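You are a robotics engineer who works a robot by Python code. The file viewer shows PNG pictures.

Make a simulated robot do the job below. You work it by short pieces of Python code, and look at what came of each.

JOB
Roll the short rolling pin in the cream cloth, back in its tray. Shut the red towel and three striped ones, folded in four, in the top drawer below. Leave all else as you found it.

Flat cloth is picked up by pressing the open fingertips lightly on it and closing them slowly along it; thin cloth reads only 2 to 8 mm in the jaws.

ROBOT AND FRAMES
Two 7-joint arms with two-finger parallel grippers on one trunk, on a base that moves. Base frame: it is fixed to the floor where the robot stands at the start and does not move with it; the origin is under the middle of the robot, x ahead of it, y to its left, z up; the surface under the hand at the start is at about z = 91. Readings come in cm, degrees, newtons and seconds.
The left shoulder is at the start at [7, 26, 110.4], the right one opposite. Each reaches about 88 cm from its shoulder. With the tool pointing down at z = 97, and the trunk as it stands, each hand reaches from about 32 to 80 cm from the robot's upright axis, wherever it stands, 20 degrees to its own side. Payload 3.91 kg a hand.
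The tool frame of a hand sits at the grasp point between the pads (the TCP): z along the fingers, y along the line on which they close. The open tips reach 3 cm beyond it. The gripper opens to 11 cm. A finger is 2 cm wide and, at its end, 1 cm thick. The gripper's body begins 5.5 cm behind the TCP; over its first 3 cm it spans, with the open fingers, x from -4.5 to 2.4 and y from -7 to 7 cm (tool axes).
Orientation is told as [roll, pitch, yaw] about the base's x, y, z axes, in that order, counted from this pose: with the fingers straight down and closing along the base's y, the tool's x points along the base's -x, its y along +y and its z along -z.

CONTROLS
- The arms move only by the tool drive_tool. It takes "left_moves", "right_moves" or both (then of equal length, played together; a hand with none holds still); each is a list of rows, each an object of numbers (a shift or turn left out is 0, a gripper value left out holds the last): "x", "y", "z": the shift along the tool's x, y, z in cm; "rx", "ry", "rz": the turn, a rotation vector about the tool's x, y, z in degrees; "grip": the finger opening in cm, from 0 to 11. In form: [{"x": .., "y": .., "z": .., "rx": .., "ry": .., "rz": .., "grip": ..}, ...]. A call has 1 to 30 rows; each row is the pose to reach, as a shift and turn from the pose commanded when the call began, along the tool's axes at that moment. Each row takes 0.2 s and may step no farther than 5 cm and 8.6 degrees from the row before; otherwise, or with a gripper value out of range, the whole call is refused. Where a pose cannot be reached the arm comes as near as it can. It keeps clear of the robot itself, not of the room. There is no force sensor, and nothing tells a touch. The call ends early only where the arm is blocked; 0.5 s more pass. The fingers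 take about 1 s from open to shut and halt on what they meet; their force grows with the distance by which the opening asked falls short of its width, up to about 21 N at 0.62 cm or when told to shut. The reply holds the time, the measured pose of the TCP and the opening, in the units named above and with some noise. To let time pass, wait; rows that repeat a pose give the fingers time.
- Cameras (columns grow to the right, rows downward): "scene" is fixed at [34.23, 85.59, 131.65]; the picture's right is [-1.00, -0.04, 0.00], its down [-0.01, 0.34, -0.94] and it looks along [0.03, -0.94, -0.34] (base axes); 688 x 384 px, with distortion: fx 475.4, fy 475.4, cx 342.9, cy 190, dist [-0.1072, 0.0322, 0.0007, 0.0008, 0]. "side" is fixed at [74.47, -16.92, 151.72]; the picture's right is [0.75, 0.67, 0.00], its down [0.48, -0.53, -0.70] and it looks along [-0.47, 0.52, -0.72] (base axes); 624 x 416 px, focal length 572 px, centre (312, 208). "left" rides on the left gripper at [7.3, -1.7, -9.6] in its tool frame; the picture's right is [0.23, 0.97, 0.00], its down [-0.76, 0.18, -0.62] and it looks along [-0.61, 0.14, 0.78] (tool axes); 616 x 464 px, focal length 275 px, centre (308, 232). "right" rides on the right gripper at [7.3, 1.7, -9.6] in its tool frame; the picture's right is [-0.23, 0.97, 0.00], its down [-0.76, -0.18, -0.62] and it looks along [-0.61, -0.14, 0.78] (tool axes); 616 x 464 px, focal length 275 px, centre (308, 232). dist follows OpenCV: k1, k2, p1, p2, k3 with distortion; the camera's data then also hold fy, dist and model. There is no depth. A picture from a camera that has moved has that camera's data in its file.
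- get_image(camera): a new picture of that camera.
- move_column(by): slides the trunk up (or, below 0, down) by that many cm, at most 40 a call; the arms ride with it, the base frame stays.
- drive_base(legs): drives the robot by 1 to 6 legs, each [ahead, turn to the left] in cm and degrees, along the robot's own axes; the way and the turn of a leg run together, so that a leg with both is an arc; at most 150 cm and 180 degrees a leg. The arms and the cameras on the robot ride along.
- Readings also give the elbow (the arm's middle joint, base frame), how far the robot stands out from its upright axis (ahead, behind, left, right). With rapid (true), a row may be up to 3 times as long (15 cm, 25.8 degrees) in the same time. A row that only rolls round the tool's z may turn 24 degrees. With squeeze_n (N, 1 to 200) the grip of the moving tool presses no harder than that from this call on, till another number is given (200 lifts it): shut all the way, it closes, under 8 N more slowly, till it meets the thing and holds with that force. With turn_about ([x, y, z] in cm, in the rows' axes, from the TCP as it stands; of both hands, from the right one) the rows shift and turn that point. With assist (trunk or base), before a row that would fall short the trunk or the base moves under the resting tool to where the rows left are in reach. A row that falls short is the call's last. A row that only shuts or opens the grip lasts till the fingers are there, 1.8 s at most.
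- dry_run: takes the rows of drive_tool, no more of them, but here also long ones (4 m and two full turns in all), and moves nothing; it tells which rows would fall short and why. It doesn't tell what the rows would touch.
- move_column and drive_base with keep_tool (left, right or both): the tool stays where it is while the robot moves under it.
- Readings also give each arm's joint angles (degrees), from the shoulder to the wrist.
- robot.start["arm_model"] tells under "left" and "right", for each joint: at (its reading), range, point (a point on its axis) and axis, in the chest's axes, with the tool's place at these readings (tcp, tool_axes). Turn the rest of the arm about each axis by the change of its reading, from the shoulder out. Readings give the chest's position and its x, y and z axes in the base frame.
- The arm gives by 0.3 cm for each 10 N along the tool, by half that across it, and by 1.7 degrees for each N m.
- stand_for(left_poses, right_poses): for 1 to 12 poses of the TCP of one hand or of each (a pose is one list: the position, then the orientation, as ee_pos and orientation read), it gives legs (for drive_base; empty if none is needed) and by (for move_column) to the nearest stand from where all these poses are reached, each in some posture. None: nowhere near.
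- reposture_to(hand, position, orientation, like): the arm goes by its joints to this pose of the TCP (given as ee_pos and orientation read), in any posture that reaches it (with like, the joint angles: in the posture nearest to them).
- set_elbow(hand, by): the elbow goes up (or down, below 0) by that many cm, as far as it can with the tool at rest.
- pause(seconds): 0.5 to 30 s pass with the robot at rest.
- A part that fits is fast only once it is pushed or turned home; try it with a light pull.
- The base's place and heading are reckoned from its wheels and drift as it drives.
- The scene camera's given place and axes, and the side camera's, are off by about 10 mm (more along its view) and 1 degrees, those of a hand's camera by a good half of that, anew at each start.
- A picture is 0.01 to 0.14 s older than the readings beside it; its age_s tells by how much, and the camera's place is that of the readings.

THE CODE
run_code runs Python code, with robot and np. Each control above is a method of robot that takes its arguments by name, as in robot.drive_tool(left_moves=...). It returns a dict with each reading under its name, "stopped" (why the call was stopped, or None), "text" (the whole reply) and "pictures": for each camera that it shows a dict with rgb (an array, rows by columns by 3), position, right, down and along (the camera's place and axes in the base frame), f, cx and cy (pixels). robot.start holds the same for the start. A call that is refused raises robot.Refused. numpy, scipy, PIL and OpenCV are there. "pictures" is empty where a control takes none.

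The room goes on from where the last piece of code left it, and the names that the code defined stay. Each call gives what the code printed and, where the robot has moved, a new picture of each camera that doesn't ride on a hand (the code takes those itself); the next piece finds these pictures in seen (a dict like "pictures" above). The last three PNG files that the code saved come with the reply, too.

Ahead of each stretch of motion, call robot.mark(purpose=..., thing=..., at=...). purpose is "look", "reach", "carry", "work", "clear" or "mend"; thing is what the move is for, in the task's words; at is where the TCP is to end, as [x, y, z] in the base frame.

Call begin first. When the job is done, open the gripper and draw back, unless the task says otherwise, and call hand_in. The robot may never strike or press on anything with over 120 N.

Request:
begin()

```text
The code runs in /workdir/runs/start0.
time: 0.0
left_ee_pos: [47.14, 40.43, 115.02]
left_orientation: [0.0, 0.0, 0.0]
left_gripper_width: 10.99
left_joint angles: [-23.2, 146.7, 32.5, 93.9, -79.8, 49.7, 127.1]
left_elbow: [22.2, 45.4, 139.3]
right_ee_pos: [45.52, -3.75, 111.51]
right_orientation: [-0.1, -0.1, 0.2]
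right_gripper_width: 10.99
right_joint angles: [146.7, 2.1, -120.5, 97.9, -53.5, 52.3, -172.5]
right_elbow: [29.1, -24.7, 141.3]
trunk travel left (down, up): [-61.4, 32.6]
robot x, y, heading: [-0.0, 0.19, -0.2]
stands out: [52.0, 28.0, 54.0, 33.0]
chest position: [0.02, 0.02, 110.43]
chest axes: [[1.0, 0.0, -0.0002], [0.0, 1.0, -0.0002], [0.0002, 0.0002, 1.0]]
at 0 s; pictures: scene, side
```

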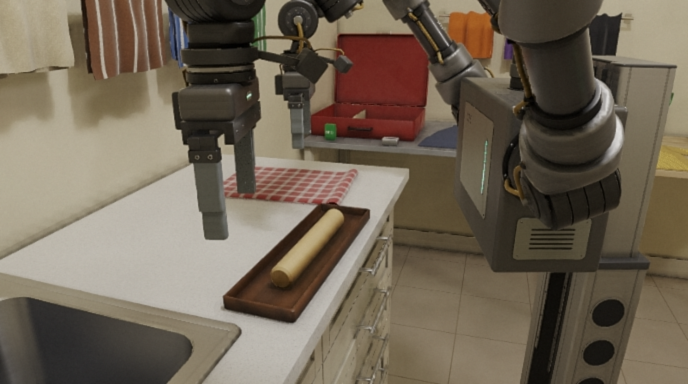

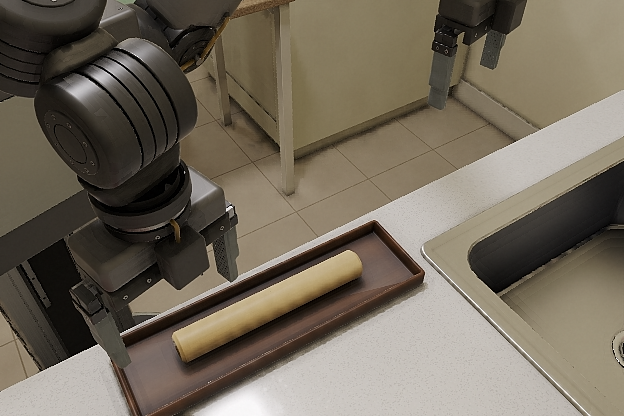

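```python
from PIL import Image
import numpy as np, cv2, json
def save(p,name,scale=1):
    im=Image.fromarray(p['rgb'])
    if scale!=1: im=im.resize((int(im.width*scale),int(im.height*scale)),Image.LANCZOS)
    im.save(name)
print(robot.start.keys())
print(robot.start['text'])
print(json.dumps(robot.start['arm_model']))
L=robot.get_image(camera='left'); R=robot.get_image(camera='right')
print(L['text'])
print({k:v for k,v in L['pictures']['left'].items() if k!='rgb'})
print({k:v for k,v in robot.start['pictures']['scene'].items() if k!='rgb'})
save(L['pictures']['left'],'l.png',2); save(R['pictures']['right'],'r.png',2)
save(robot.start['pictures']['scene'],'s.png',2)
```

```text
dict_keys(['stopped', 'text', 'time', 'left_ee_pos', 'left_orientation', 'left_gripper_width', 'left_joint angles', 'left_elbow', 'right_ee_pos', 'right_orientation', 'right_gripper_width', 'right_joint angles', 'right_elbow', 'trunk travel left (down, up)', 'robot x, y, heading', 'stands out', 'chest position', 'chest axes', 'pictures', 'arm_model'])
time: 0.0
left_ee_pos: [47.14, 40.43, 115.02]
left_orientation: [0.0, 0.0, 0.0]
left_gripper_width: 10.99
left_joint angles: [-23.2, 146.7, 32.5, 93.9, -79.8, 49.7, 127.1]
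left_elbow: [22.2, 45.4, 139.3]
right_ee_pos: [45.52, -3.75, 111.51]
right_orientation: [-0.1, -0.1, 0.2]
right_gripper_width: 10.99
right_joint angles: [146.7, 2.1, -120.5, 97.9, -53.5, 52.3, -172.5]
right_elbow: [29.1, -24.7, 141.3]
trunk travel left (down, up): [-61.4, 32.6]
robot x, y, heading: [-0.0, 0.19, -0.2]
stands out: [52.0, 28.0, 54.0, 33.0]
chest position: [0.02, 0.02, 110.43]
chest axes: [[1.0, 0.0, -0.0002], [0.0, 1.0, -0.0002], [0.0002, 0.0002, 1.0]]
{"left": {"at": [-23.19, 146.72, 32.53, 93.95, -79.82, 49.66, 127.09], "range": [[-66.0, 170.0], [-23.0, 147.0], [-147.0, 147.0], [2.0, 144.0], [-84.0, 84.0], [-115.0, 115.0], [-172.0, 172.0]], "point": [[6.98, 18.76, 0.01], [6.98, 26.0, 0.01], [10.72, 32.23, 8.74], [22.2, 45.36, 28.91], [43.51, 35.68, 28.64], [47.08, 40.39, 23.63], [47.09, 40.39, 18.13]], "axis": [[0.0, -1.0, -0.0002], [0.9193, 0.0001, -0.3936], [-0.329, -0.5486, -0.7686], [0.3123, 0.7049, -0.6369], [-0.3896, -0.5164, -0.7626], [-0.7976, 0.6032, -0.001], [-0.0011, 0.0001, 1.0]], "slides": [false, false, false, false, false, false, false], "tcp": [47.1, 40.39, 4.63], "tool_axes": [[-1.0, 0.0001, -0.0011], [0.0001, 1.0, -0.0001], [0.0011, -0.0001, -1.0]]}, "right": {"at": [146.71, 2.06, -120.45, 97.92, -53.48, 52.32, -172.53], "range": [[-66.0, 170.0], [-23.0, 147.0], [-147.0, 147.0], [2.0, 144.0], [-84.0, 84.0], [-115.0, 115.0], [-172.0, 172.0]], "point": [[6.98, -18.8, 0.01], [6.98, -26.03, 0.0], [13.21, -26.44, 9.49], [29.1, -24.73, 30.83], [39.35, -4.55, 24.83], [45.45, -3.75, 20.1], [45.46, -3.76, 14.6]], "axis": [[0.0, -1.0, -0.0002], [0.836, 0.0001, -0.5488], [0.5484, -0.0361, 0.8354], [-0.7106, 0.5064, 0.4884], [0.6039, 0.0829, 0.7927], [-0.1328, 0.9911, -0.0025], [0.0023, -0.0022, -1.0]], "slides": [false, false, false, false, false,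 false, false], "tcp": [45.49, -3.79, 1.1], "tool_axes": [[-1.0, -0.0029, -0.0023], [-0.0029, 1.0, -0.0022], [0.0023, -0.0022, -1.0]]}}
taken
{'position': array([ 39.97,  38.76, 124.54]), 'right': array([-2.271e-01,  9.739e-01, -2.000e-04]), 'down': array([0.7616, 0.1778, 0.6233]), 'along': array([ 0.607 ,  0.1414, -0.782 ]), 'f': 275.3, 'cx': 308.0, 'cy': 232.0, 'age_s': 0.08}
{'position': array([ 34.23,  85.59, 131.65]), 'right': array([-0.9993, -0.0368,  0.    ]), 'down': array([-0.0125,  0.338 , -0.9411]), 'along': array([ 0.0347, -0.9404, -0.3382]), 'f': 475.4, 'cx': 342.9, 'cy': 190.0, 'fy': 475.4, 'dist': array([-0.1072,  0.0322,  0.0007,  0.0008,  0.    ]), 'model': 'radial', 'age_s': 0.093}
at 0 s; pictures: l.png, r.png, s.png
```

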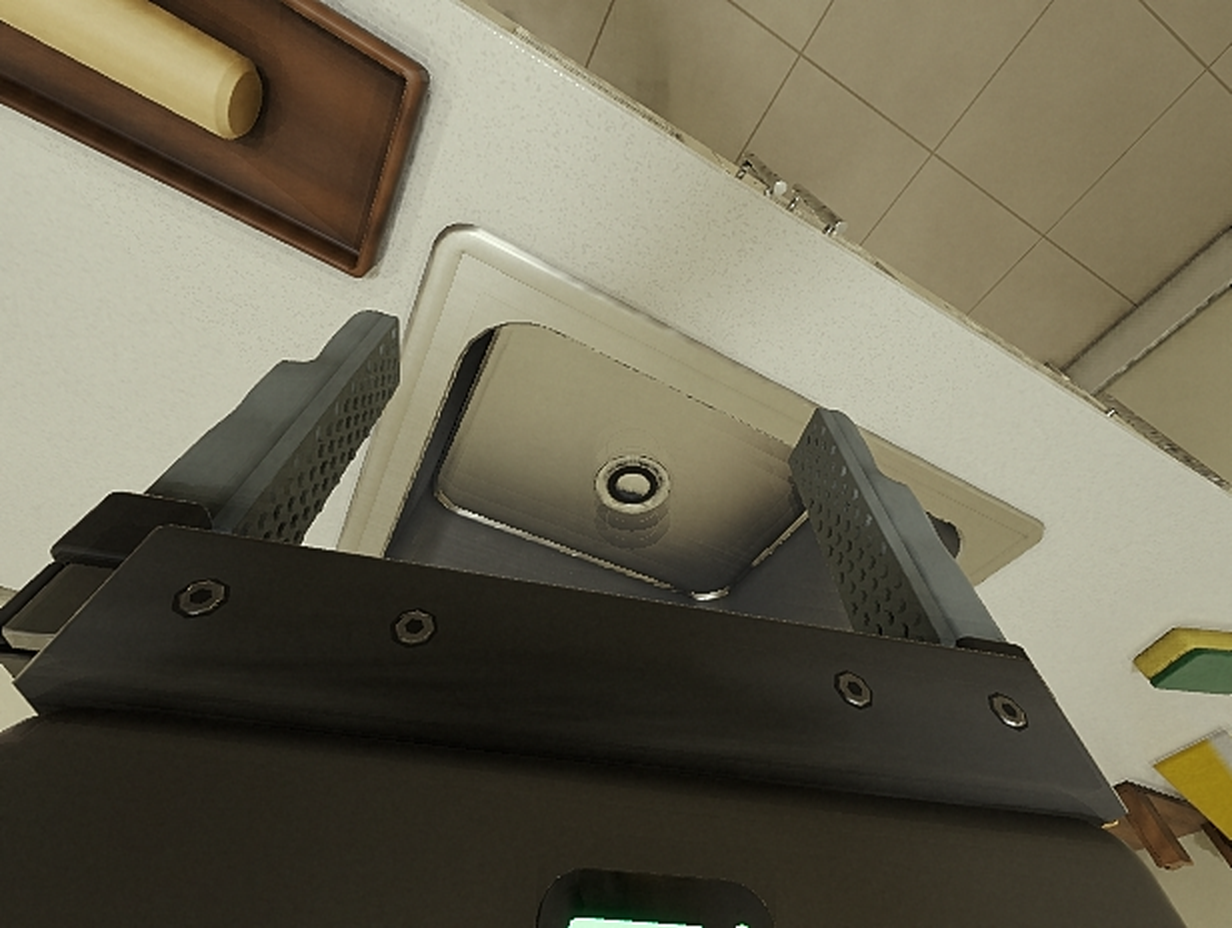

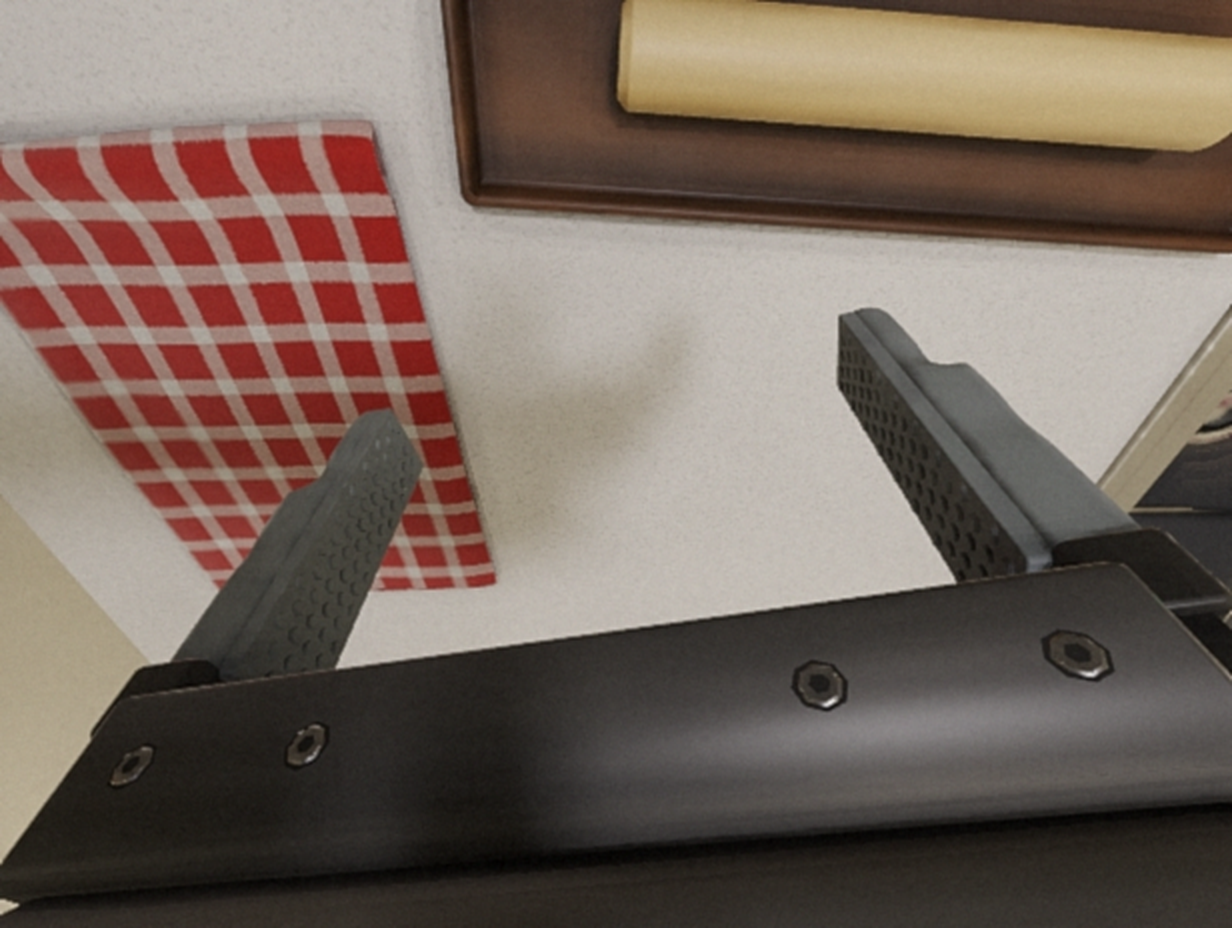

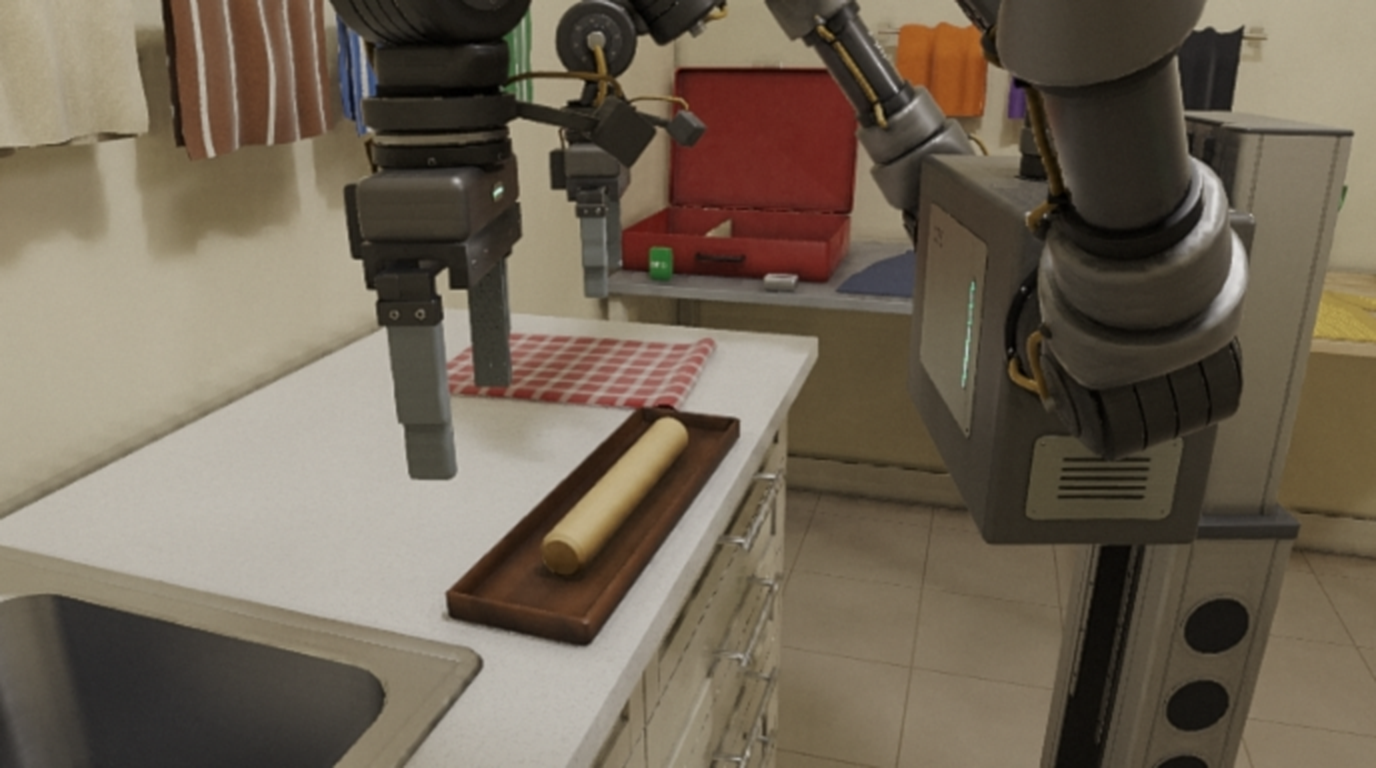

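```python
from scipy.spatial.transform import Rotation as Rot, Slerp
np.set_printoptions(precision=2,suppress=True,linewidth=160)
def ray(p,u,v):
    if 'dist' in p:
        K=np.array([[p['f'],0,p['cx']],[0,p['fy'],p['cy']],[0,0,1]])
        x,y=cv2.undistortPoints(np.array([[[u,v]]],float),K,np.array(p['dist'],float))[0,0]
    else:
        x,y=(u-p['cx'])/p['f'],(v-p['cy'])/p['f']
    d=x*np.array(p['right'])+y*np.array(p['down'])+np.array(p['along'])
    return np.array(p['position'],float),d/np.linalg.norm(d)
def onz(p,u,v,z):
    o,d=ray(p,u,v); return o+d*(z-o[2])/d[2]
def onplane(p,u,v,p0,n):
    o,d=ray(p,u,v); n=np.array(n,float); return o+d*((np.array(p0)-o)@n)/(d@n)
def proj(p,X):
    X=np.array(X,float)-p['position']
    z=X@p['along']; x=X@p['right']/z; y=X@p['down']/z
    if 'dist' in p:
        k1,k2,p1,p2,k3=p['dist']; r2=x*x+y*y; s=1+k1*r2+k2*r2*r2
        x,y=x*s+2*p1*x*y+p2*(r2+2*x*x), y*s+p1*(r2+2*y*y)+2*p2*x*y
    return np.array([p['cx']+p['f']*x,p['cy']+p['f']*y])
def tri(*obs):
    A=np.zeros((3,3));b=np.zeros(3);rs=[]
    for p,u,v in obs:
        o,d=ray(p,u,v);M=np.eye(3)-np.outer(d,d);A+=M;b+=M@o;rs.append((o,M))
    X=np.linalg.solve(A,b)
    return X,[round(float(np.linalg.norm(M@(X-o))),2) for o,M in rs]
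S0=robot.start['pictures']['scene'];D0=robot.start['pictures']['side'];L0=L['pictures']['left'];R0=R['pictures']['right']
print('tray corner far-left', tri((S0,224,297),(D0,424,273),(L0,181,137)))
print('tray corner near-left', tri((S0,294,313),(D0,375,221),(L0,214,34)))
print('tray corner far-right', tri((S0,320.5,204.5),(R0,232,100)))
print('pin left end', tri((S0,280.5,278.5),(L0,122,49)))
print('towel corner', tri((S0,338,203),(R0,186,61)))
for n,uv in dict(ctr_front_right=(408.5,169),ctr_front=(290,384),back1=(0,260),back2=(190,165),backc=(222,155),red1=(358,170),red2=(338,204),red3=(222,197),red4=(255,167),sink=(241,330)).items():
    print(n,onz(S0,*uv,91))
for n,uv in dict(c1=(186,61),c2=(248,292),c3=(110,293),c4=(0,73),c5=(0,150),wall=(0,248),wall2=(75,330)).items(): print(n,onz(R0,*uv,91))
for n,uv in dict(e1=(230,2),e2=(616,250),sink=(222,112)).items(): print(n,onz(L0,*uv,91))
for n,uv in dict(e1=(0,388),e2=(624,89),sink=(421,247)).items(): print(n,onz(D0,*uv,91))
Image.fromarray(S0['rgb'][0:130,0:300]).resize((1500,650),Image.LANCZOS).save('a.png')
Image.fromarray(S0['rgb'][190:384,280:440]).resize((960,1164),Image.LANCZOS).save('b.png')
save(D0,'c.png',2)
```

```text
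tray corner far-left (array([54.33, 26.77, 93.09]), [0.57, 0.51, 0.35])
tray corner near-left (array([43.63, 30.19, 92.87]), [0.76, 0.72, 0.38])
tray corner far-right (array([ 42.68, -10.26,  93.77]), [0.04, 0.04])
pin left end (array([46.17, 22.94, 94.72]), [0.14, 0.14])
towel corner (array([ 38.99, -13.15,  93.04]), [0.02, 0.02])
ctr_front_right [ 20.12 -46.08  91.  ]
ctr_front [42.2  41.24 91.  ]
back1 [100.99  13.42  91.  ]
back2 [ 85.14 -47.98  91.  ]
backc [ 78.45 -59.26  91.  ]
red1 [ 34.7  -44.53  91.  ]
red2 [ 39.19 -17.73  91.  ]
red3 [ 67.78 -21.31  91.  ]
red4 [ 64.93 -46.46  91.  ]
sink [50.53 31.   91.  ]
c1 [ 39.07 -13.96  91.  ]
c2 [ 71.88 -20.25  91.  ]
c3 [ 66.92 -43.21  91.  ]
c4 [ 35.98 -31.78  91.  ]
c5 [ 42.2  -38.68  91.  ]
wall [ 54.36 -52.16  91.  ]
wall2 [ 75.25 -57.36  91.  ]
e1 [40.87 31.47 91.  ]
e2 [58.19 94.97 91.  ]
sink [50.98 31.11 91.  ]
e1 [ 27.54 -17.61  91.  ]
e2 [57.59 89.26 91.  ]
sink [51.28 31.79 91.  ]
at 0 s; pictures: a.png, b.png, c.png
```

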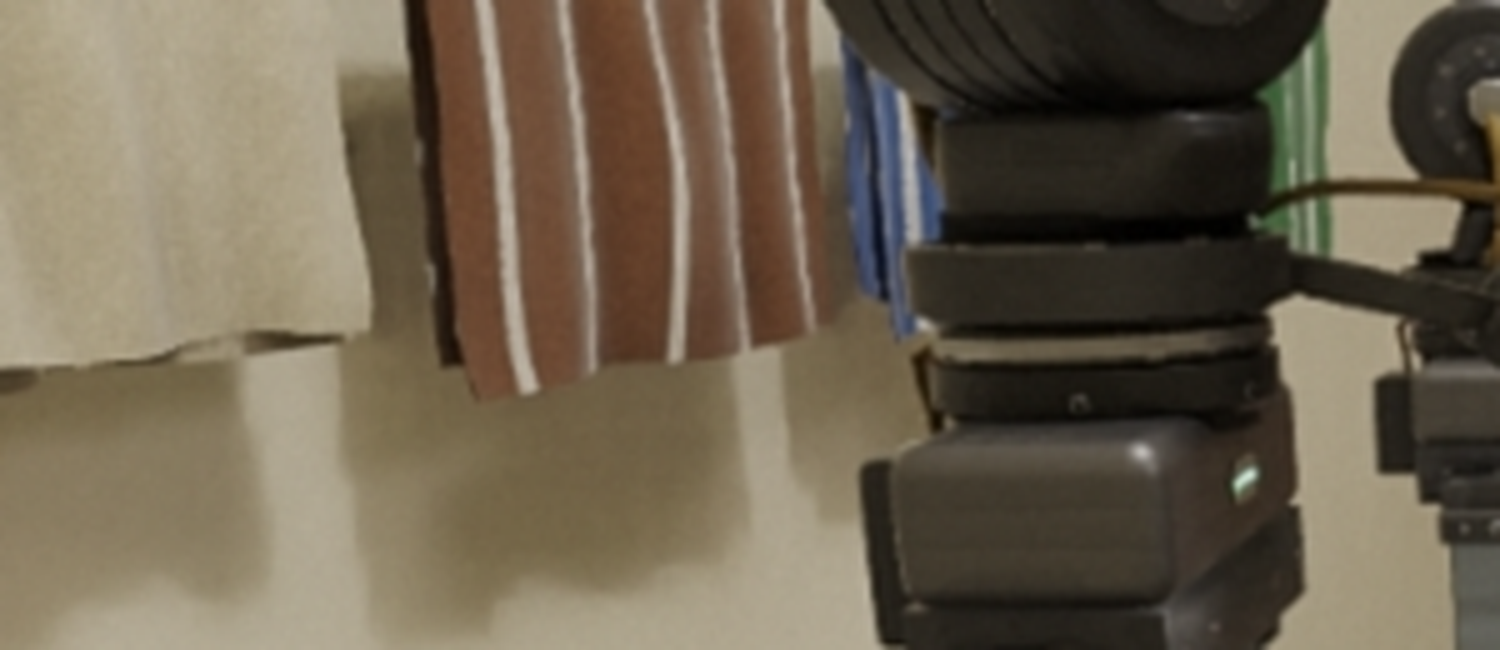

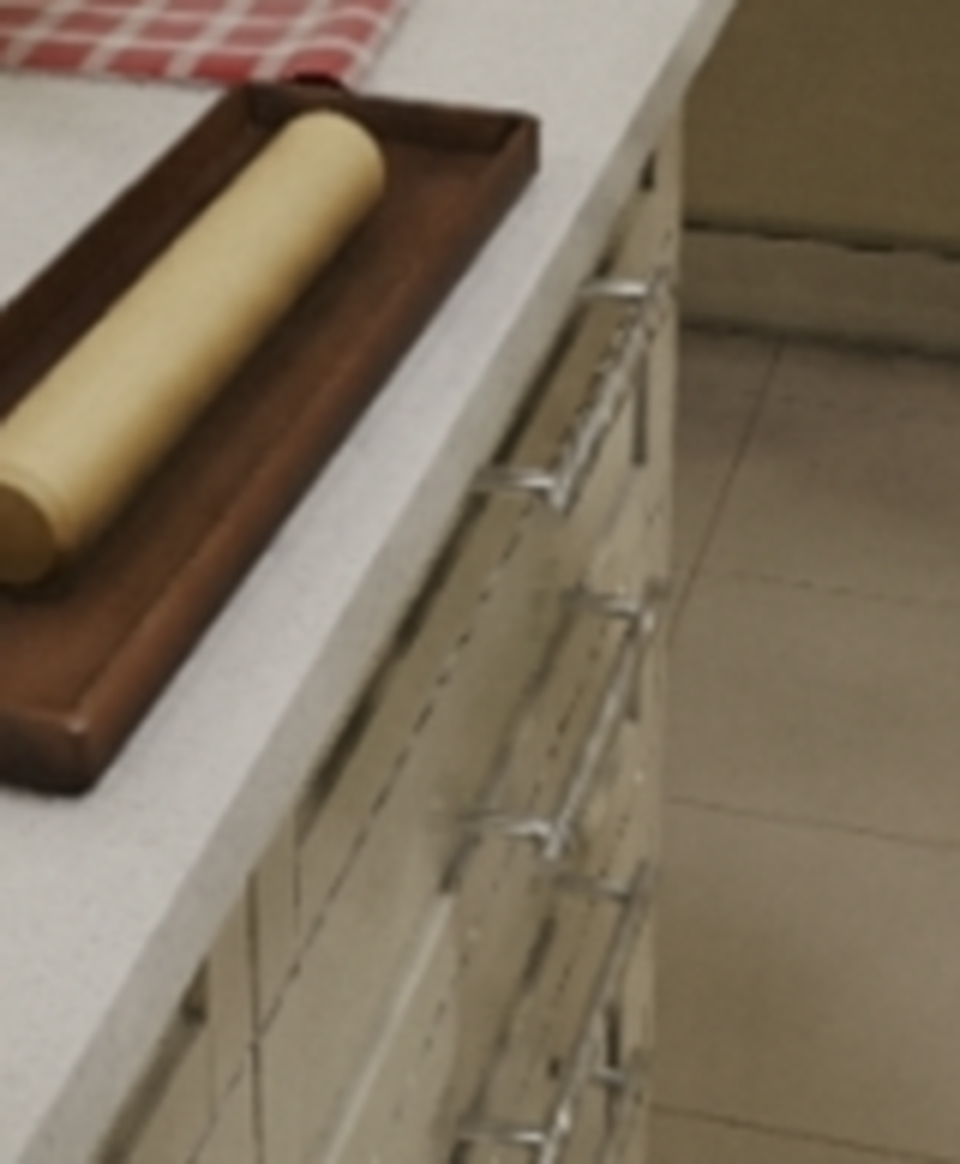

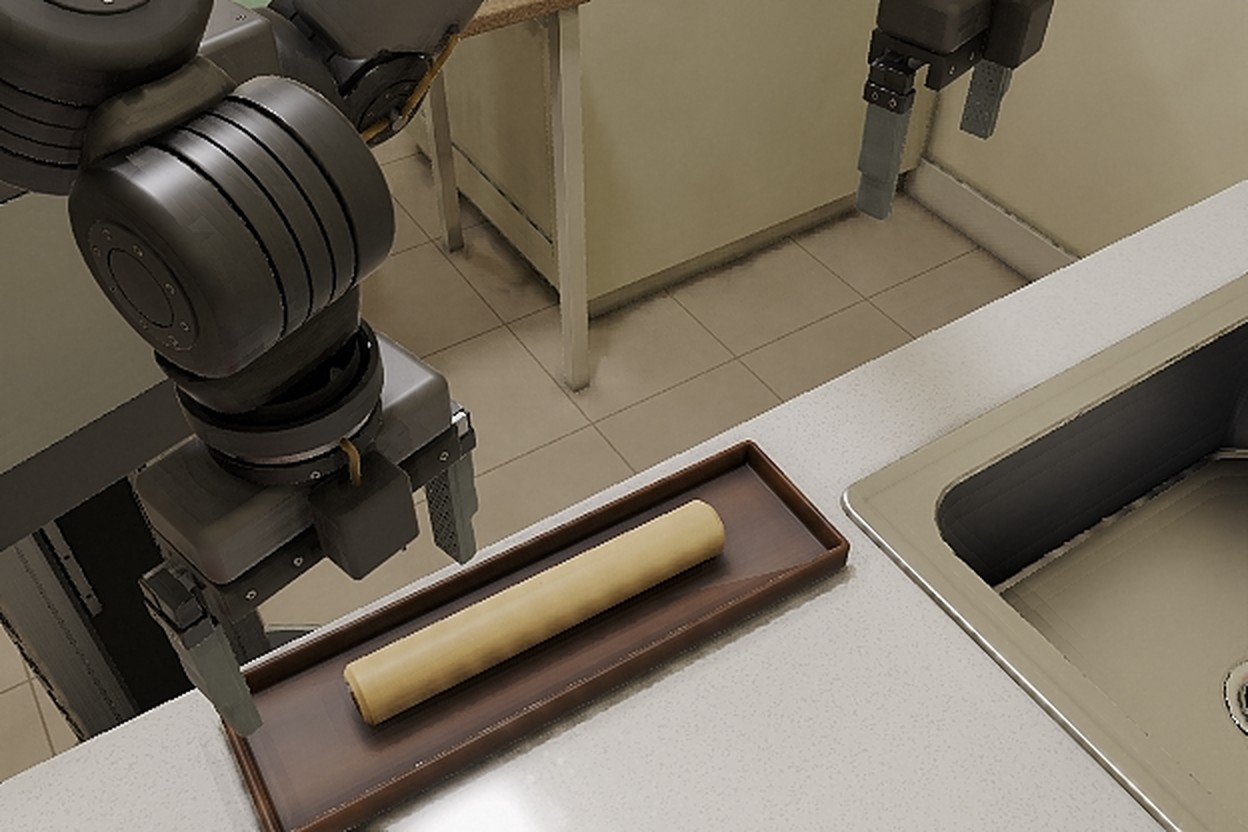

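```python
TH=np.radians(-15.4)
CU=np.array([np.cos(TH),np.sin(TH),0]);CV=np.array([-np.sin(TH),np.cos(TH),0]);CZ=np.array([0,0,1.])
CM=np.array([CU,CV,CZ]).T
def W(u,v,z): return CM@np.array([u,v,z],float)
def C(X): return CM.T@np.array(X,float)
def onu(p,px,py,u): return C(onplane(p,px,py,W(u,0,0),CU))
def cz(p,px,py,z=91): return C(onz(p,px,py,z))
for uu in (82,86,90):
    print('u',uu)
    for n,uv in dict(cream_l=(0,73),cream_r=(74,66),cream_top=(66,0),brown_l=(95,80),brown_r=(167,65),blue_l=(179,67),green_r=(266,51)).items(): print('  ',n,onu(S0,*uv,uu))
for n,uv in dict(c1=(186,61),c2=(248,292),c3=(110,293),c4=(0,73),c5=(0,150)).items(): print(n,cz(R0,*uv,91.3))
for n,uv in dict(red1=(358,170),red2=(338,204),red3=(222,197),red4=(255,167)).items(): print(n,cz(S0,*uv,91.3))
for uu in (29,31,33):
    print(uu,[onu(S0,280+a/6,190+b/6,uu) for a,b in [(560,495),(655,290),(550,840),(645,605),(545,1135)]])
print('drawer', [onu(S0,280+a/6,190+b/6,33.5) for a,b in [(300,840),(655,170),(250,880),(478,480),(582,292),(640,420)]])
print(C(S0['position']),C(D0['position']))
print(C(robot.start['left_ee_pos']),C(robot.start['right_ee_pos']))
```

```text
u 82
   cream_l [ 82.    39.82 125.32]
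   cream_r [ 82.    25.29 124.92]
   cream_top [ 82.    24.86 136.26]
   brown_l [ 82.    20.83 121.86]
   brown_r [ 82.    -1.32 122.59]
   blue_l [ 82.    -5.75 121.71]
   green_r [ 82.   -52.51 122.57]
u 86
   cream_l [ 86.    36.93 124.97]
   cream_r [ 86.    21.59 124.54]
   cream_top [ 86.    21.14 136.52]
   brown_l [ 86.    16.88 121.31]
   brown_r [ 86.    -6.5  122.08]
   blue_l [ 86.   -11.18 121.16]
   green_r [ 86.   -60.55 122.06]
u 90
   cream_l [ 90.    34.04 124.61]
   cream_r [ 90.    17.89 124.17]
   cream_top [ 90.    17.42 136.77]
   brown_l [ 90.    12.93 120.77]
   brown_r [ 90.   -11.68 121.58]
   blue_l [ 90.   -16.61 120.6 ]
   green_r [ 90.   -68.59 121.55]
c1 [41.34 -2.97 91.3 ]
c2 [74.3  -0.35 91.3 ]
c3 [ 75.61 -23.56  91.3 ]
c4 [ 43.07 -20.79  91.3 ]
c5 [ 50.82 -25.74  91.3 ]
red1 [ 45.02 -32.79  91.3 ]
red2 [42.25 -5.96 91.3 ]
red3 [70.55 -1.85 91.3 ]
red4 [ 74.46 -26.67  91.3 ]
29 [array([29.  , 12.69, 85.61]), array([29.  , -1.48, 86.45]), array([29.  , 12.77, 72.24]), array([29.  , -1.94, 72.84]), array([29.  , 12.22, 58.95])]
31 [array([31.  ,  4.27, 80.7 ]), array([ 31.  , -11.42,  81.63]), array([31.  ,  4.35, 65.9 ]), array([ 31.  , -11.93,  66.55]), array([31.  ,  3.75, 51.19])]
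33 [array([33.  , -4.16, 75.78]), array([ 33.  , -21.36,  76.8 ]), array([33.  , -4.07, 59.56]), array([ 33.  , -21.92,  60.27]), array([33.  , -4.73, 43.43])]
drawer [array([33.5 , 25.59, 80.24]), array([ 33.5 , -22.83,  81.92]), array([33.5 , 29.84, 81.86]), array([33.5 ,  6.25, 81.95]), array([33.5 , -9.14, 82.22]), array([ 33.5 , -21.56,  70.12])]
[ 10.27  91.61 131.65] [ 76.29   3.46 151.72]
[ 34.71  51.5  115.02] [ 44.88   8.47 111.51]
at 0 s; pictures: none, as the robot has not moved
```

```python
import copy
from scipy.optimize import least_squares
RD=np.diag([-1.,1,-1])
def rpy2R(o): return Rot.from_euler('xyz',o,degrees=True).as_matrix()@RD
def R2rpy(Rm):
    import warnings
    with warnings.catch_warnings():
        warnings.simplefilter('ignore')
        return Rot.from_matrix(Rm@RD).as_euler('xyz',degrees=True)
AM=robot.start['arm_model']
def rod(a,t):
    K=np.array([[0,-a[2],a[1]],[a[2],0,-a[0]],[-a[1],a[0],0]]); return np.eye(3)+np.sin(t)*K+(1-np.cos(t))*K@K
AMn={h:dict(at=np.array(m['at']),pt=np.array(m['point']),ax=np.array([np.array(a)/np.linalg.norm(a) for a in m['axis']]),tcp=np.array(m['tcp']),R=Rot.from_matrix(np.array(m['tool_axes']).T).as_matrix(),rg=np.array(m['range'])) for h,m in AM.items()}
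def fk(h,q,jac=False):
    m=AMn[h];Rr=np.eye(3);t=np.zeros(3);pts=[];axs=[]
    for i in range(7):
        pts.append(Rr@m['pt'][i]+t);axs.append(Rr@m['ax'][i])
        Q=rod(m['ax'][i],np.radians(q[i]-m['at'][i]))
        t=t+Rr@(m['pt'][i]-Q@m['pt'][i]);Rr=Rr@Q
    p=Rr@m['tcp']+t
    if jac:
        J=np.array([np.r_[np.cross(a,p-o),a] for a,o in zip(axs,pts)]).T
        return p,Rr@m['R'],np.array(pts),J
    return p,Rr@m['R'],np.array(pts)
for h in ('left','right'):
    p,Rm,pts=fk(h,[0,0,0,0,0,0,0]);print(h,'zero',p,'\n',Rm,'\n',pts)
ST=dict(robot.start)
def meas(h,r=None):
    r=r or ST
    return np.array(r[h+'_ee_pos'],float),rpy2R(r[h+'_orientation'])
CMD={h:meas(h) for h in ('left','right')}
def Rc(zdir,ydir):
    "tool rotation from finger direction and closing direction given in the counter frame"
    z=CM@np.array(zdir,float);z/=np.linalg.norm(z);y=CM@np.array(ydir,float);y-=z*(y@z);y/=np.linalg.norm(y)
    return np.array([np.cross(y,z),y,z]).T
def torow(h,p,Rm,g=None):
    p0,Rm0=CMD[h];d=Rm0.T@(p-p0);rv=np.degrees(Rot.from_matrix(Rm0.T@Rm).as_rotvec())
    r=dict(x=float(d[0]),y=float(d[1]),z=float(d[2]),rx=float(rv[0]),ry=float(rv[1]),rz=float(rv[2]))
    if g is not None: r['grip']=float(g)
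    return r
r=robot.dry_run(left_moves=[torow('left',W(58,38,116),Rc([1,0,0],[0,1,0]))],right_moves=[torow('right',W(58,10,116),Rc([1,0,0],[0,1,0]))])
print(r)
```

```text
left zero [  7.    26.02 -87.78] 
 [[-1. -0.  0.]
 [-0.  1.  0.]
 [-0.  0. -1.]] 
 [[  6.98  18.76   0.01]
 [  6.98  26.     0.01]
 [  6.99  26.   -11.35]
 [ 10.1   26.01 -37.83]
 [  7.    26.01 -61.03]
 [  7.    26.01 -68.78]
 [  7.    26.01 -74.28]]
right zero [  6.98 -26.01 -87.79] 
 [[-1. -0.  0.]
 [-0.  1.  0.]
 [-0.  0. -1.]] 
 [[  6.98 -18.8    0.01]
 [  6.98 -26.03   0.02]
 [  6.98 -26.03 -11.34]
 [ 10.08 -26.02 -37.82]
 [  6.97 -26.02 -61.03]
 [  6.97 -26.01 -68.79]
 [  6.98 -26.01 -74.29]]
{'stopped': None, 'text': "right hand would fall short: row 1 (row 1: the arm would meet the robot's body; short by 2.4 cm and 16.0 degrees; the last pose is in reach with the trunk moved by -10.0 cm; with assist the robot looks for a place from which the rows are in reach)", 'right hand would fall short': "row 1 (row 1: the arm would meet the robot's body; short by 2.4 cm and 16.0 degrees; the last pose is in reach with the trunk moved by -10.0 cm; with assist the robot looks for a place from which the rows are in reach)", 'pictures': {}}
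at 0 s; pictures: scene, side
```

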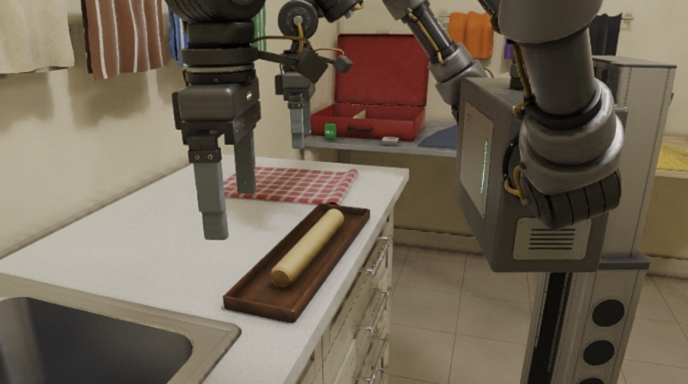

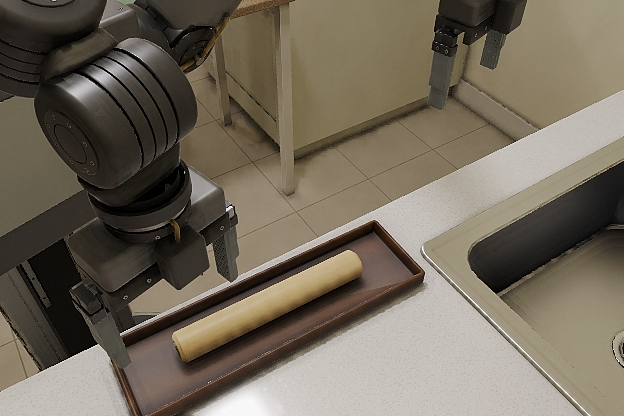

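```python
def upd(r):
    global ST
    for k,v in r.items():
        if k not in('pictures',): ST[k]=v
    return r
def sync(h=None):
    for hh in ([h] if h else ['left','right']): CMD[hh]=meas(hh)
def show():
    for h in ('left','right'):
        p,Rm=meas(h);print(h,'C',C(p),'z',C(Rm[:,2]),'y',C(Rm[:,1]),'g',ST[h+'_gripper_width'],'err',C(p-CMD[h][0]),round(np.degrees(Rot.from_matrix(Rm.T@CMD[h][1]).magnitude()),1),'q',ST[h+'_joint angles'],'elb',C(ST[h+'_elbow']))
    print('t',ST['time'],'base',ST['robot x, y, heading'],'chest',ST['chest position'],'stopped',ST['stopped'])
def slerp(Ra,Rb,t): return Ra@Rot.from_rotvec(Rot.from_matrix(Ra.T@Rb).as_rotvec()*t).as_matrix()
def ang(Ra,Rb): return np.degrees(Rot.from_matrix(Ra.T@Rb).magnitude())
def plan(wps,step=4.0,astep=7.5):
    """wps: list of dicts {'left':(posC,R,grip),'right':(...),'step':..}; returns per-hand dense pose lists"""
    hs=[h for h in('left','right') if any(h in w for w in wps)]
    cur={h:CMD[h] for h in hs};out={h:[] for h in hs};g={h:GR[h] for h in hs}
    for w in wps:
        n=w.get('n',1);tg={}
        for h in hs:
            if h in w:
                p,Rm,gg=w[h];p=cur[h][0] if p is None else W(*p);Rm=cur[h][1] if Rm is None else Rm;gg=g[h] if gg is None else gg
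            else: p,Rm,gg=cur[h][0],cur[h][1],g[h]
            tg[h]=(p,Rm,gg)
            n=max(n,int(np.ceil(np.linalg.norm(p-cur[h][0])/w.get('step',step)-1e-6)),int(np.ceil(ang(cur[h][1],Rm)/w.get('astep',astep)-1e-6)))
        for h in hs:
            p,Rm,gg=tg[h]
            for i in range(1,n+1):
                t=i/n;out[h].append((cur[h][0]+(p-cur[h][0])*t,slerp(cur[h][1],Rm,t),g[h]+(gg-g[h])*t if abs(gg-g[h])>1e-6 else None))
            cur[h]=(p,Rm);g[h]=gg
    return out
GR={'left':11.0,'right':11.0}
def dry(wps,**k):
    out=plan(wps,step=1000,astep=170)
    r=robot.dry_run(**{h+'_moves':[torow(h,p,Rm) for p,Rm,g in out[h]] for h in out},**k);return r['text']
def run(out,**k):
    hs=list(out);n=len(out[hs[0]]);i=0
    while i<n:
        m=n-i if n-i<=30 else int(np.ceil((n-i)/np.ceil((n-i)/30)))
        r=upd(robot.drive_tool(**{h+'_moves':[torow(h,*a) for a in out[h][i:i+m]] for h in hs},**k))
        for h in hs:
            CMD[h]=out[h][i+m-1][:2]
            for a in out[h][i:i+m]:
                if a[2] is not None: GR[h]=a[2]
        i+=m
        extra=[l for l in r['text'].split('\n') if l.split(':')[0] not in robot.start]
        if extra: print('EXTRA',extra)
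        if r['stopped'] or any('short' in l for l in extra):
            print('STOPPED',r['stopped']);print(r['text']);sync();return False
    return True
def go(wps,step=4.0,astep=7.5,**k): return run(plan(wps,step,astep),**k)
PIC={}
def pic(cam,name=None,scale=2):
    r=robot.get_image(camera=cam);p=r['pictures'][cam]
    if name: PIC[name]=p;save(p,name+'.png',scale)
    return p
def mark(purpose,thing,at): robot.mark(purpose=purpose,thing=thing,at=[float(x) for x in W(*at)])
def dirv(el,az=0): 
    e,a=np.radians([el,az]);return np.array([np.cos(e)*np.cos(a),np.cos(e)*np.sin(a),np.sin(e)])
def Rf(el,az=0,roll=0):
    a=np.radians(az);return Rc(dirv(el,az),[-np.sin(a),np.cos(a),0])@Rot.from_euler('z',roll,degrees=True).as_matrix()
w1=dict(left=((52,42,124),Rf(-15,-12),None))
print(dry([w1]))
```

```text
every row is in reach
at 0 s; pictures: scene, side
```

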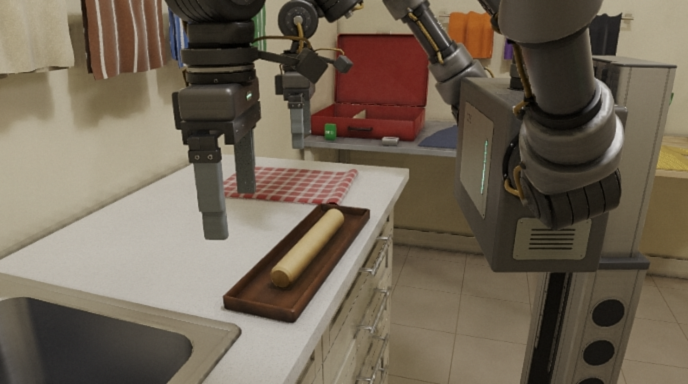

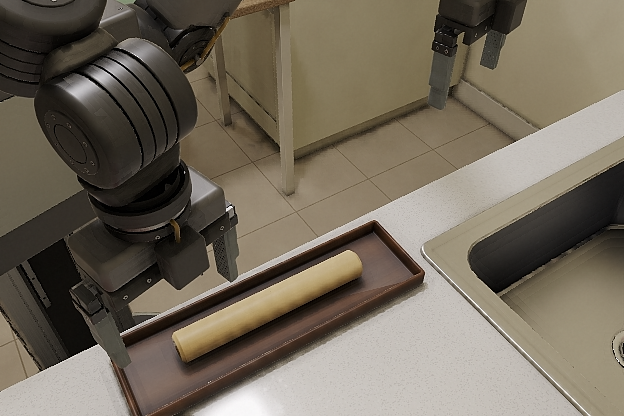

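```python
w1=dict(left=((54,42,128),Rf(-5,-12),None))
print(dry([w1]))
mark('reach','cream cloth',(54,42,128))
go([w1]);show()
p=pic('left','l1')
```

```text
every row is in reach
EXTRA ["left joints allow a turn about the tool's z of: [300.0, -50.0]"]
left C [ 53.93  41.93 128.09] z [ 0.98 -0.2  -0.09] y [0.2  0.98 0.  ] g 10.99 err [-0.07 -0.07  0.09] 0.2 q [-34.9, 127.1, 53.5, 110.4, -15.1, -13.9, 124.6] elb [  7.36  58.76 129.7 ]
right C [ 44.87   8.48 111.51] z [ 0. -0. -1.] y [-0.27  0.96 -0.  ] g 10.99 err [-0.01  0.01  0.  ] 0.1 q [146.7, 2.0, -120.5, 97.9, -53.5, 52.3, -172.6] elb [ 34.61 -16.09 141.2 ]
t 3.0 base [-0.0, 0.19, -0.2] chest [-0.02, 0.01, 110.42] stopped None
at 3 s; pictures: scene, side, l1.png
```

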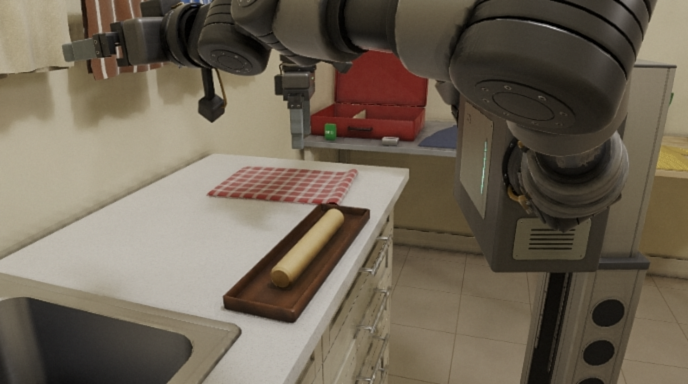

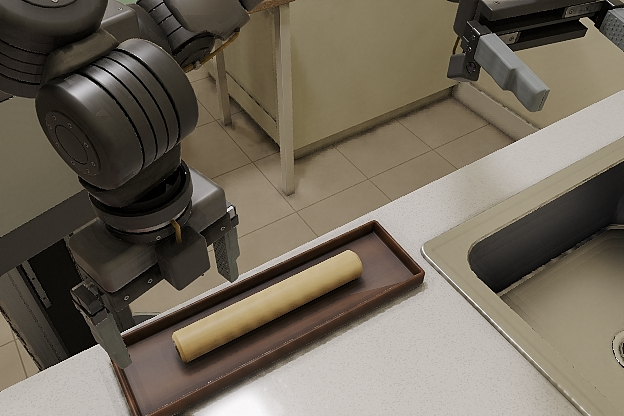

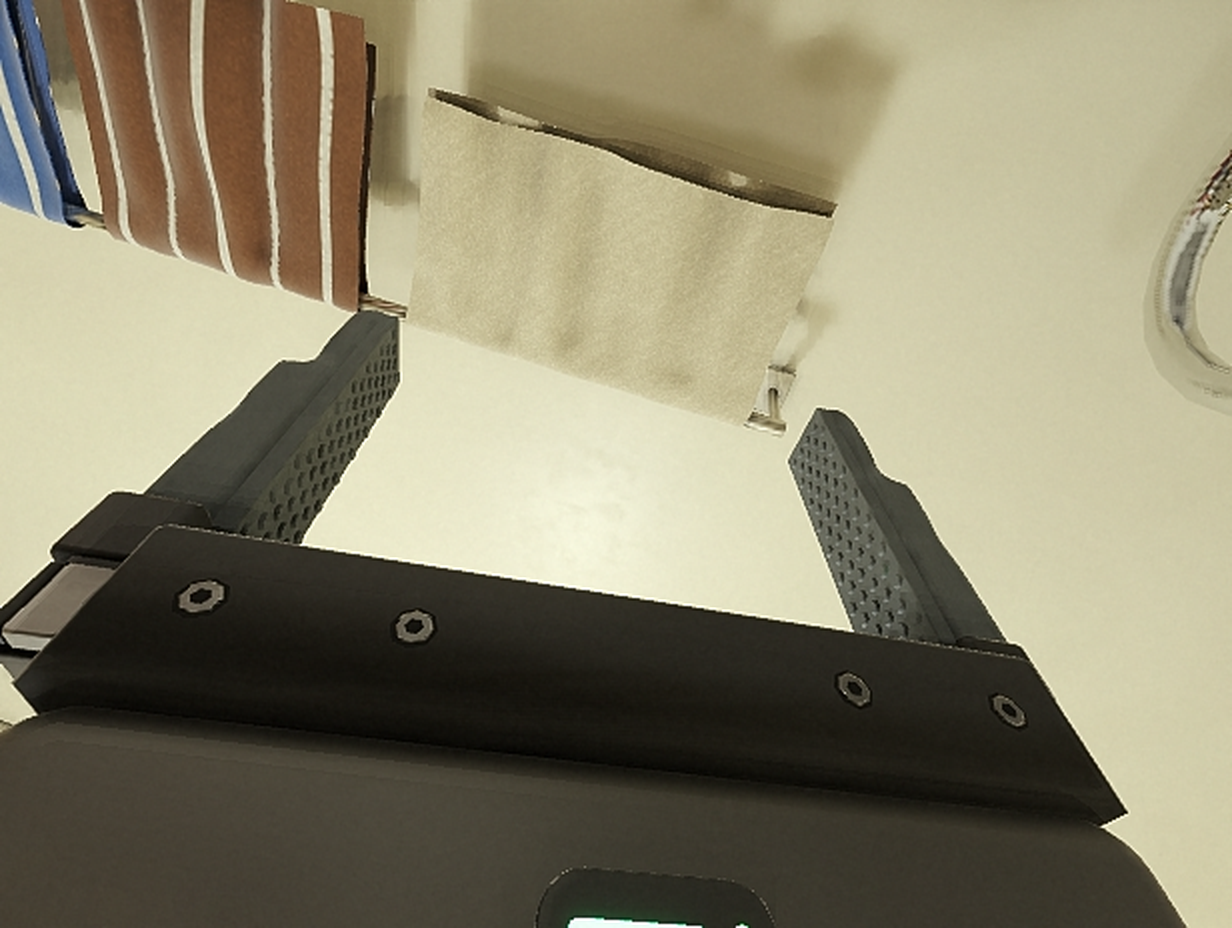

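```python
def projN(p,X):
    X=X-p['position'];z=X@p['along'];x=X@p['right']/z;y=X@p['down']/z
    if 'dist' in p:
        k1,k2,p1,p2,k3=p['dist']; r2=x*x+y*y; s=1+k1*r2+k2*r2*r2
        x,y=x*s+2*p1*x*y+p2*(r2+2*x*x), y*s+p1*(r2+2*y*y)+2*p2*x*y
    x=np.where(z>0,x,-99)
    return (p['cx']+p['f']*x).astype('f4'),(p['cy']+p['f']*y).astype('f4')
def ortho(p,kind,val,a,b,s=16,name=None,grid=5):
    """kind 'wall': plane u=val, a=(vmin,vmax), b=(zmin,zmax); 'top': plane z=val, a=(vmin,vmax), b=(umin,umax). Left of the picture is +v"""
    vs=a[1]-(np.arange(int((a[1]-a[0])*s))+.5)/s;bs=b[1]-(np.arange(int((b[1]-b[0])*s))+.5)/s
    V,B=np.meshgrid(vs,bs)
    X=np.stack([np.full_like(V,val),V,B],-1) if kind=='wall' else np.stack([B,V,np.full_like(V,val)],-1)
    mx,my=projN(p,X@CM.T);im=cv2.remap(p['rgb'],mx,my,cv2.INTER_CUBIC)
    if grid:
        ov=im.copy()
        for v in np.arange(np.ceil(a[0]/grid)*grid,a[1],grid):
            x=int((a[1]-v)*s);cv2.line(ov,(x,0),(x,im.shape[0]),(0,255,255),1)
        for v in np.arange(np.ceil(b[0]/grid)*grid,b[1],grid):
            y=int((b[1]-v)*s);cv2.line(ov,(0,y),(im.shape[1],y),(0,255,255),1)
        im=cv2.addWeighted(im,.7,ov,.3,0)
        for v in np.arange(np.ceil(a[0]/grid)*grid,a[1],grid): cv2.putText(im,'%g'%v,(int((a[1]-v)*s)+2,14),0,.45,(255,0,255),1)
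        for v in np.arange(np.ceil(b[0]/grid)*grid,b[1],grid): cv2.putText(im,'%g'%v,(2,int((b[1]-v)*s)-2),0,.45,(255,0,255),1)
    if name: Image.fromarray(im).save(name+'.png')
    return im
def triC(*o):
    X,e=tri(*o);return C(X),e
l1=PIC['l1']
print('cream front right corner',triC((l1,214,48),(S0,74,66)))
print('brown front left corner',triC((l1,182,9),(S0,95,80)))
print('brown back left corner',triC((l1,188,22),(S0,88,73)))
print('bracket on wall',onu(l1,389,196,94), 'rail end',onu(l1,392,215,86),onu(l1,392,215,88))
ortho(l1,'wall',86,(-40,65),(112,150),14,'a')
Image.fromarray(l1['rgb'][0:240,0:440][::-1,::-1]).resize((1540,840),Image.LANCZOS).save('b.png')
ortho(R0,'top',91.3,(-42,30),(30,95),14,'c')
```

```text
cream front right corner (array([ 86.16,  21.51, 124.43]), [0.11, 0.11])
brown front left corner (array([ 85.94,  17.02, 121.16]), [0.18, 0.18])
brown back left corner (array([ 87.94,  16.66, 122.44]), [0.22, 0.22])
bracket on wall [ 94.    53.49 140.68] rail end [ 86.    53.44 140.66] [ 88.    53.96 141.56]
at 3 s; pictures: a.png, b.png, c.png
```

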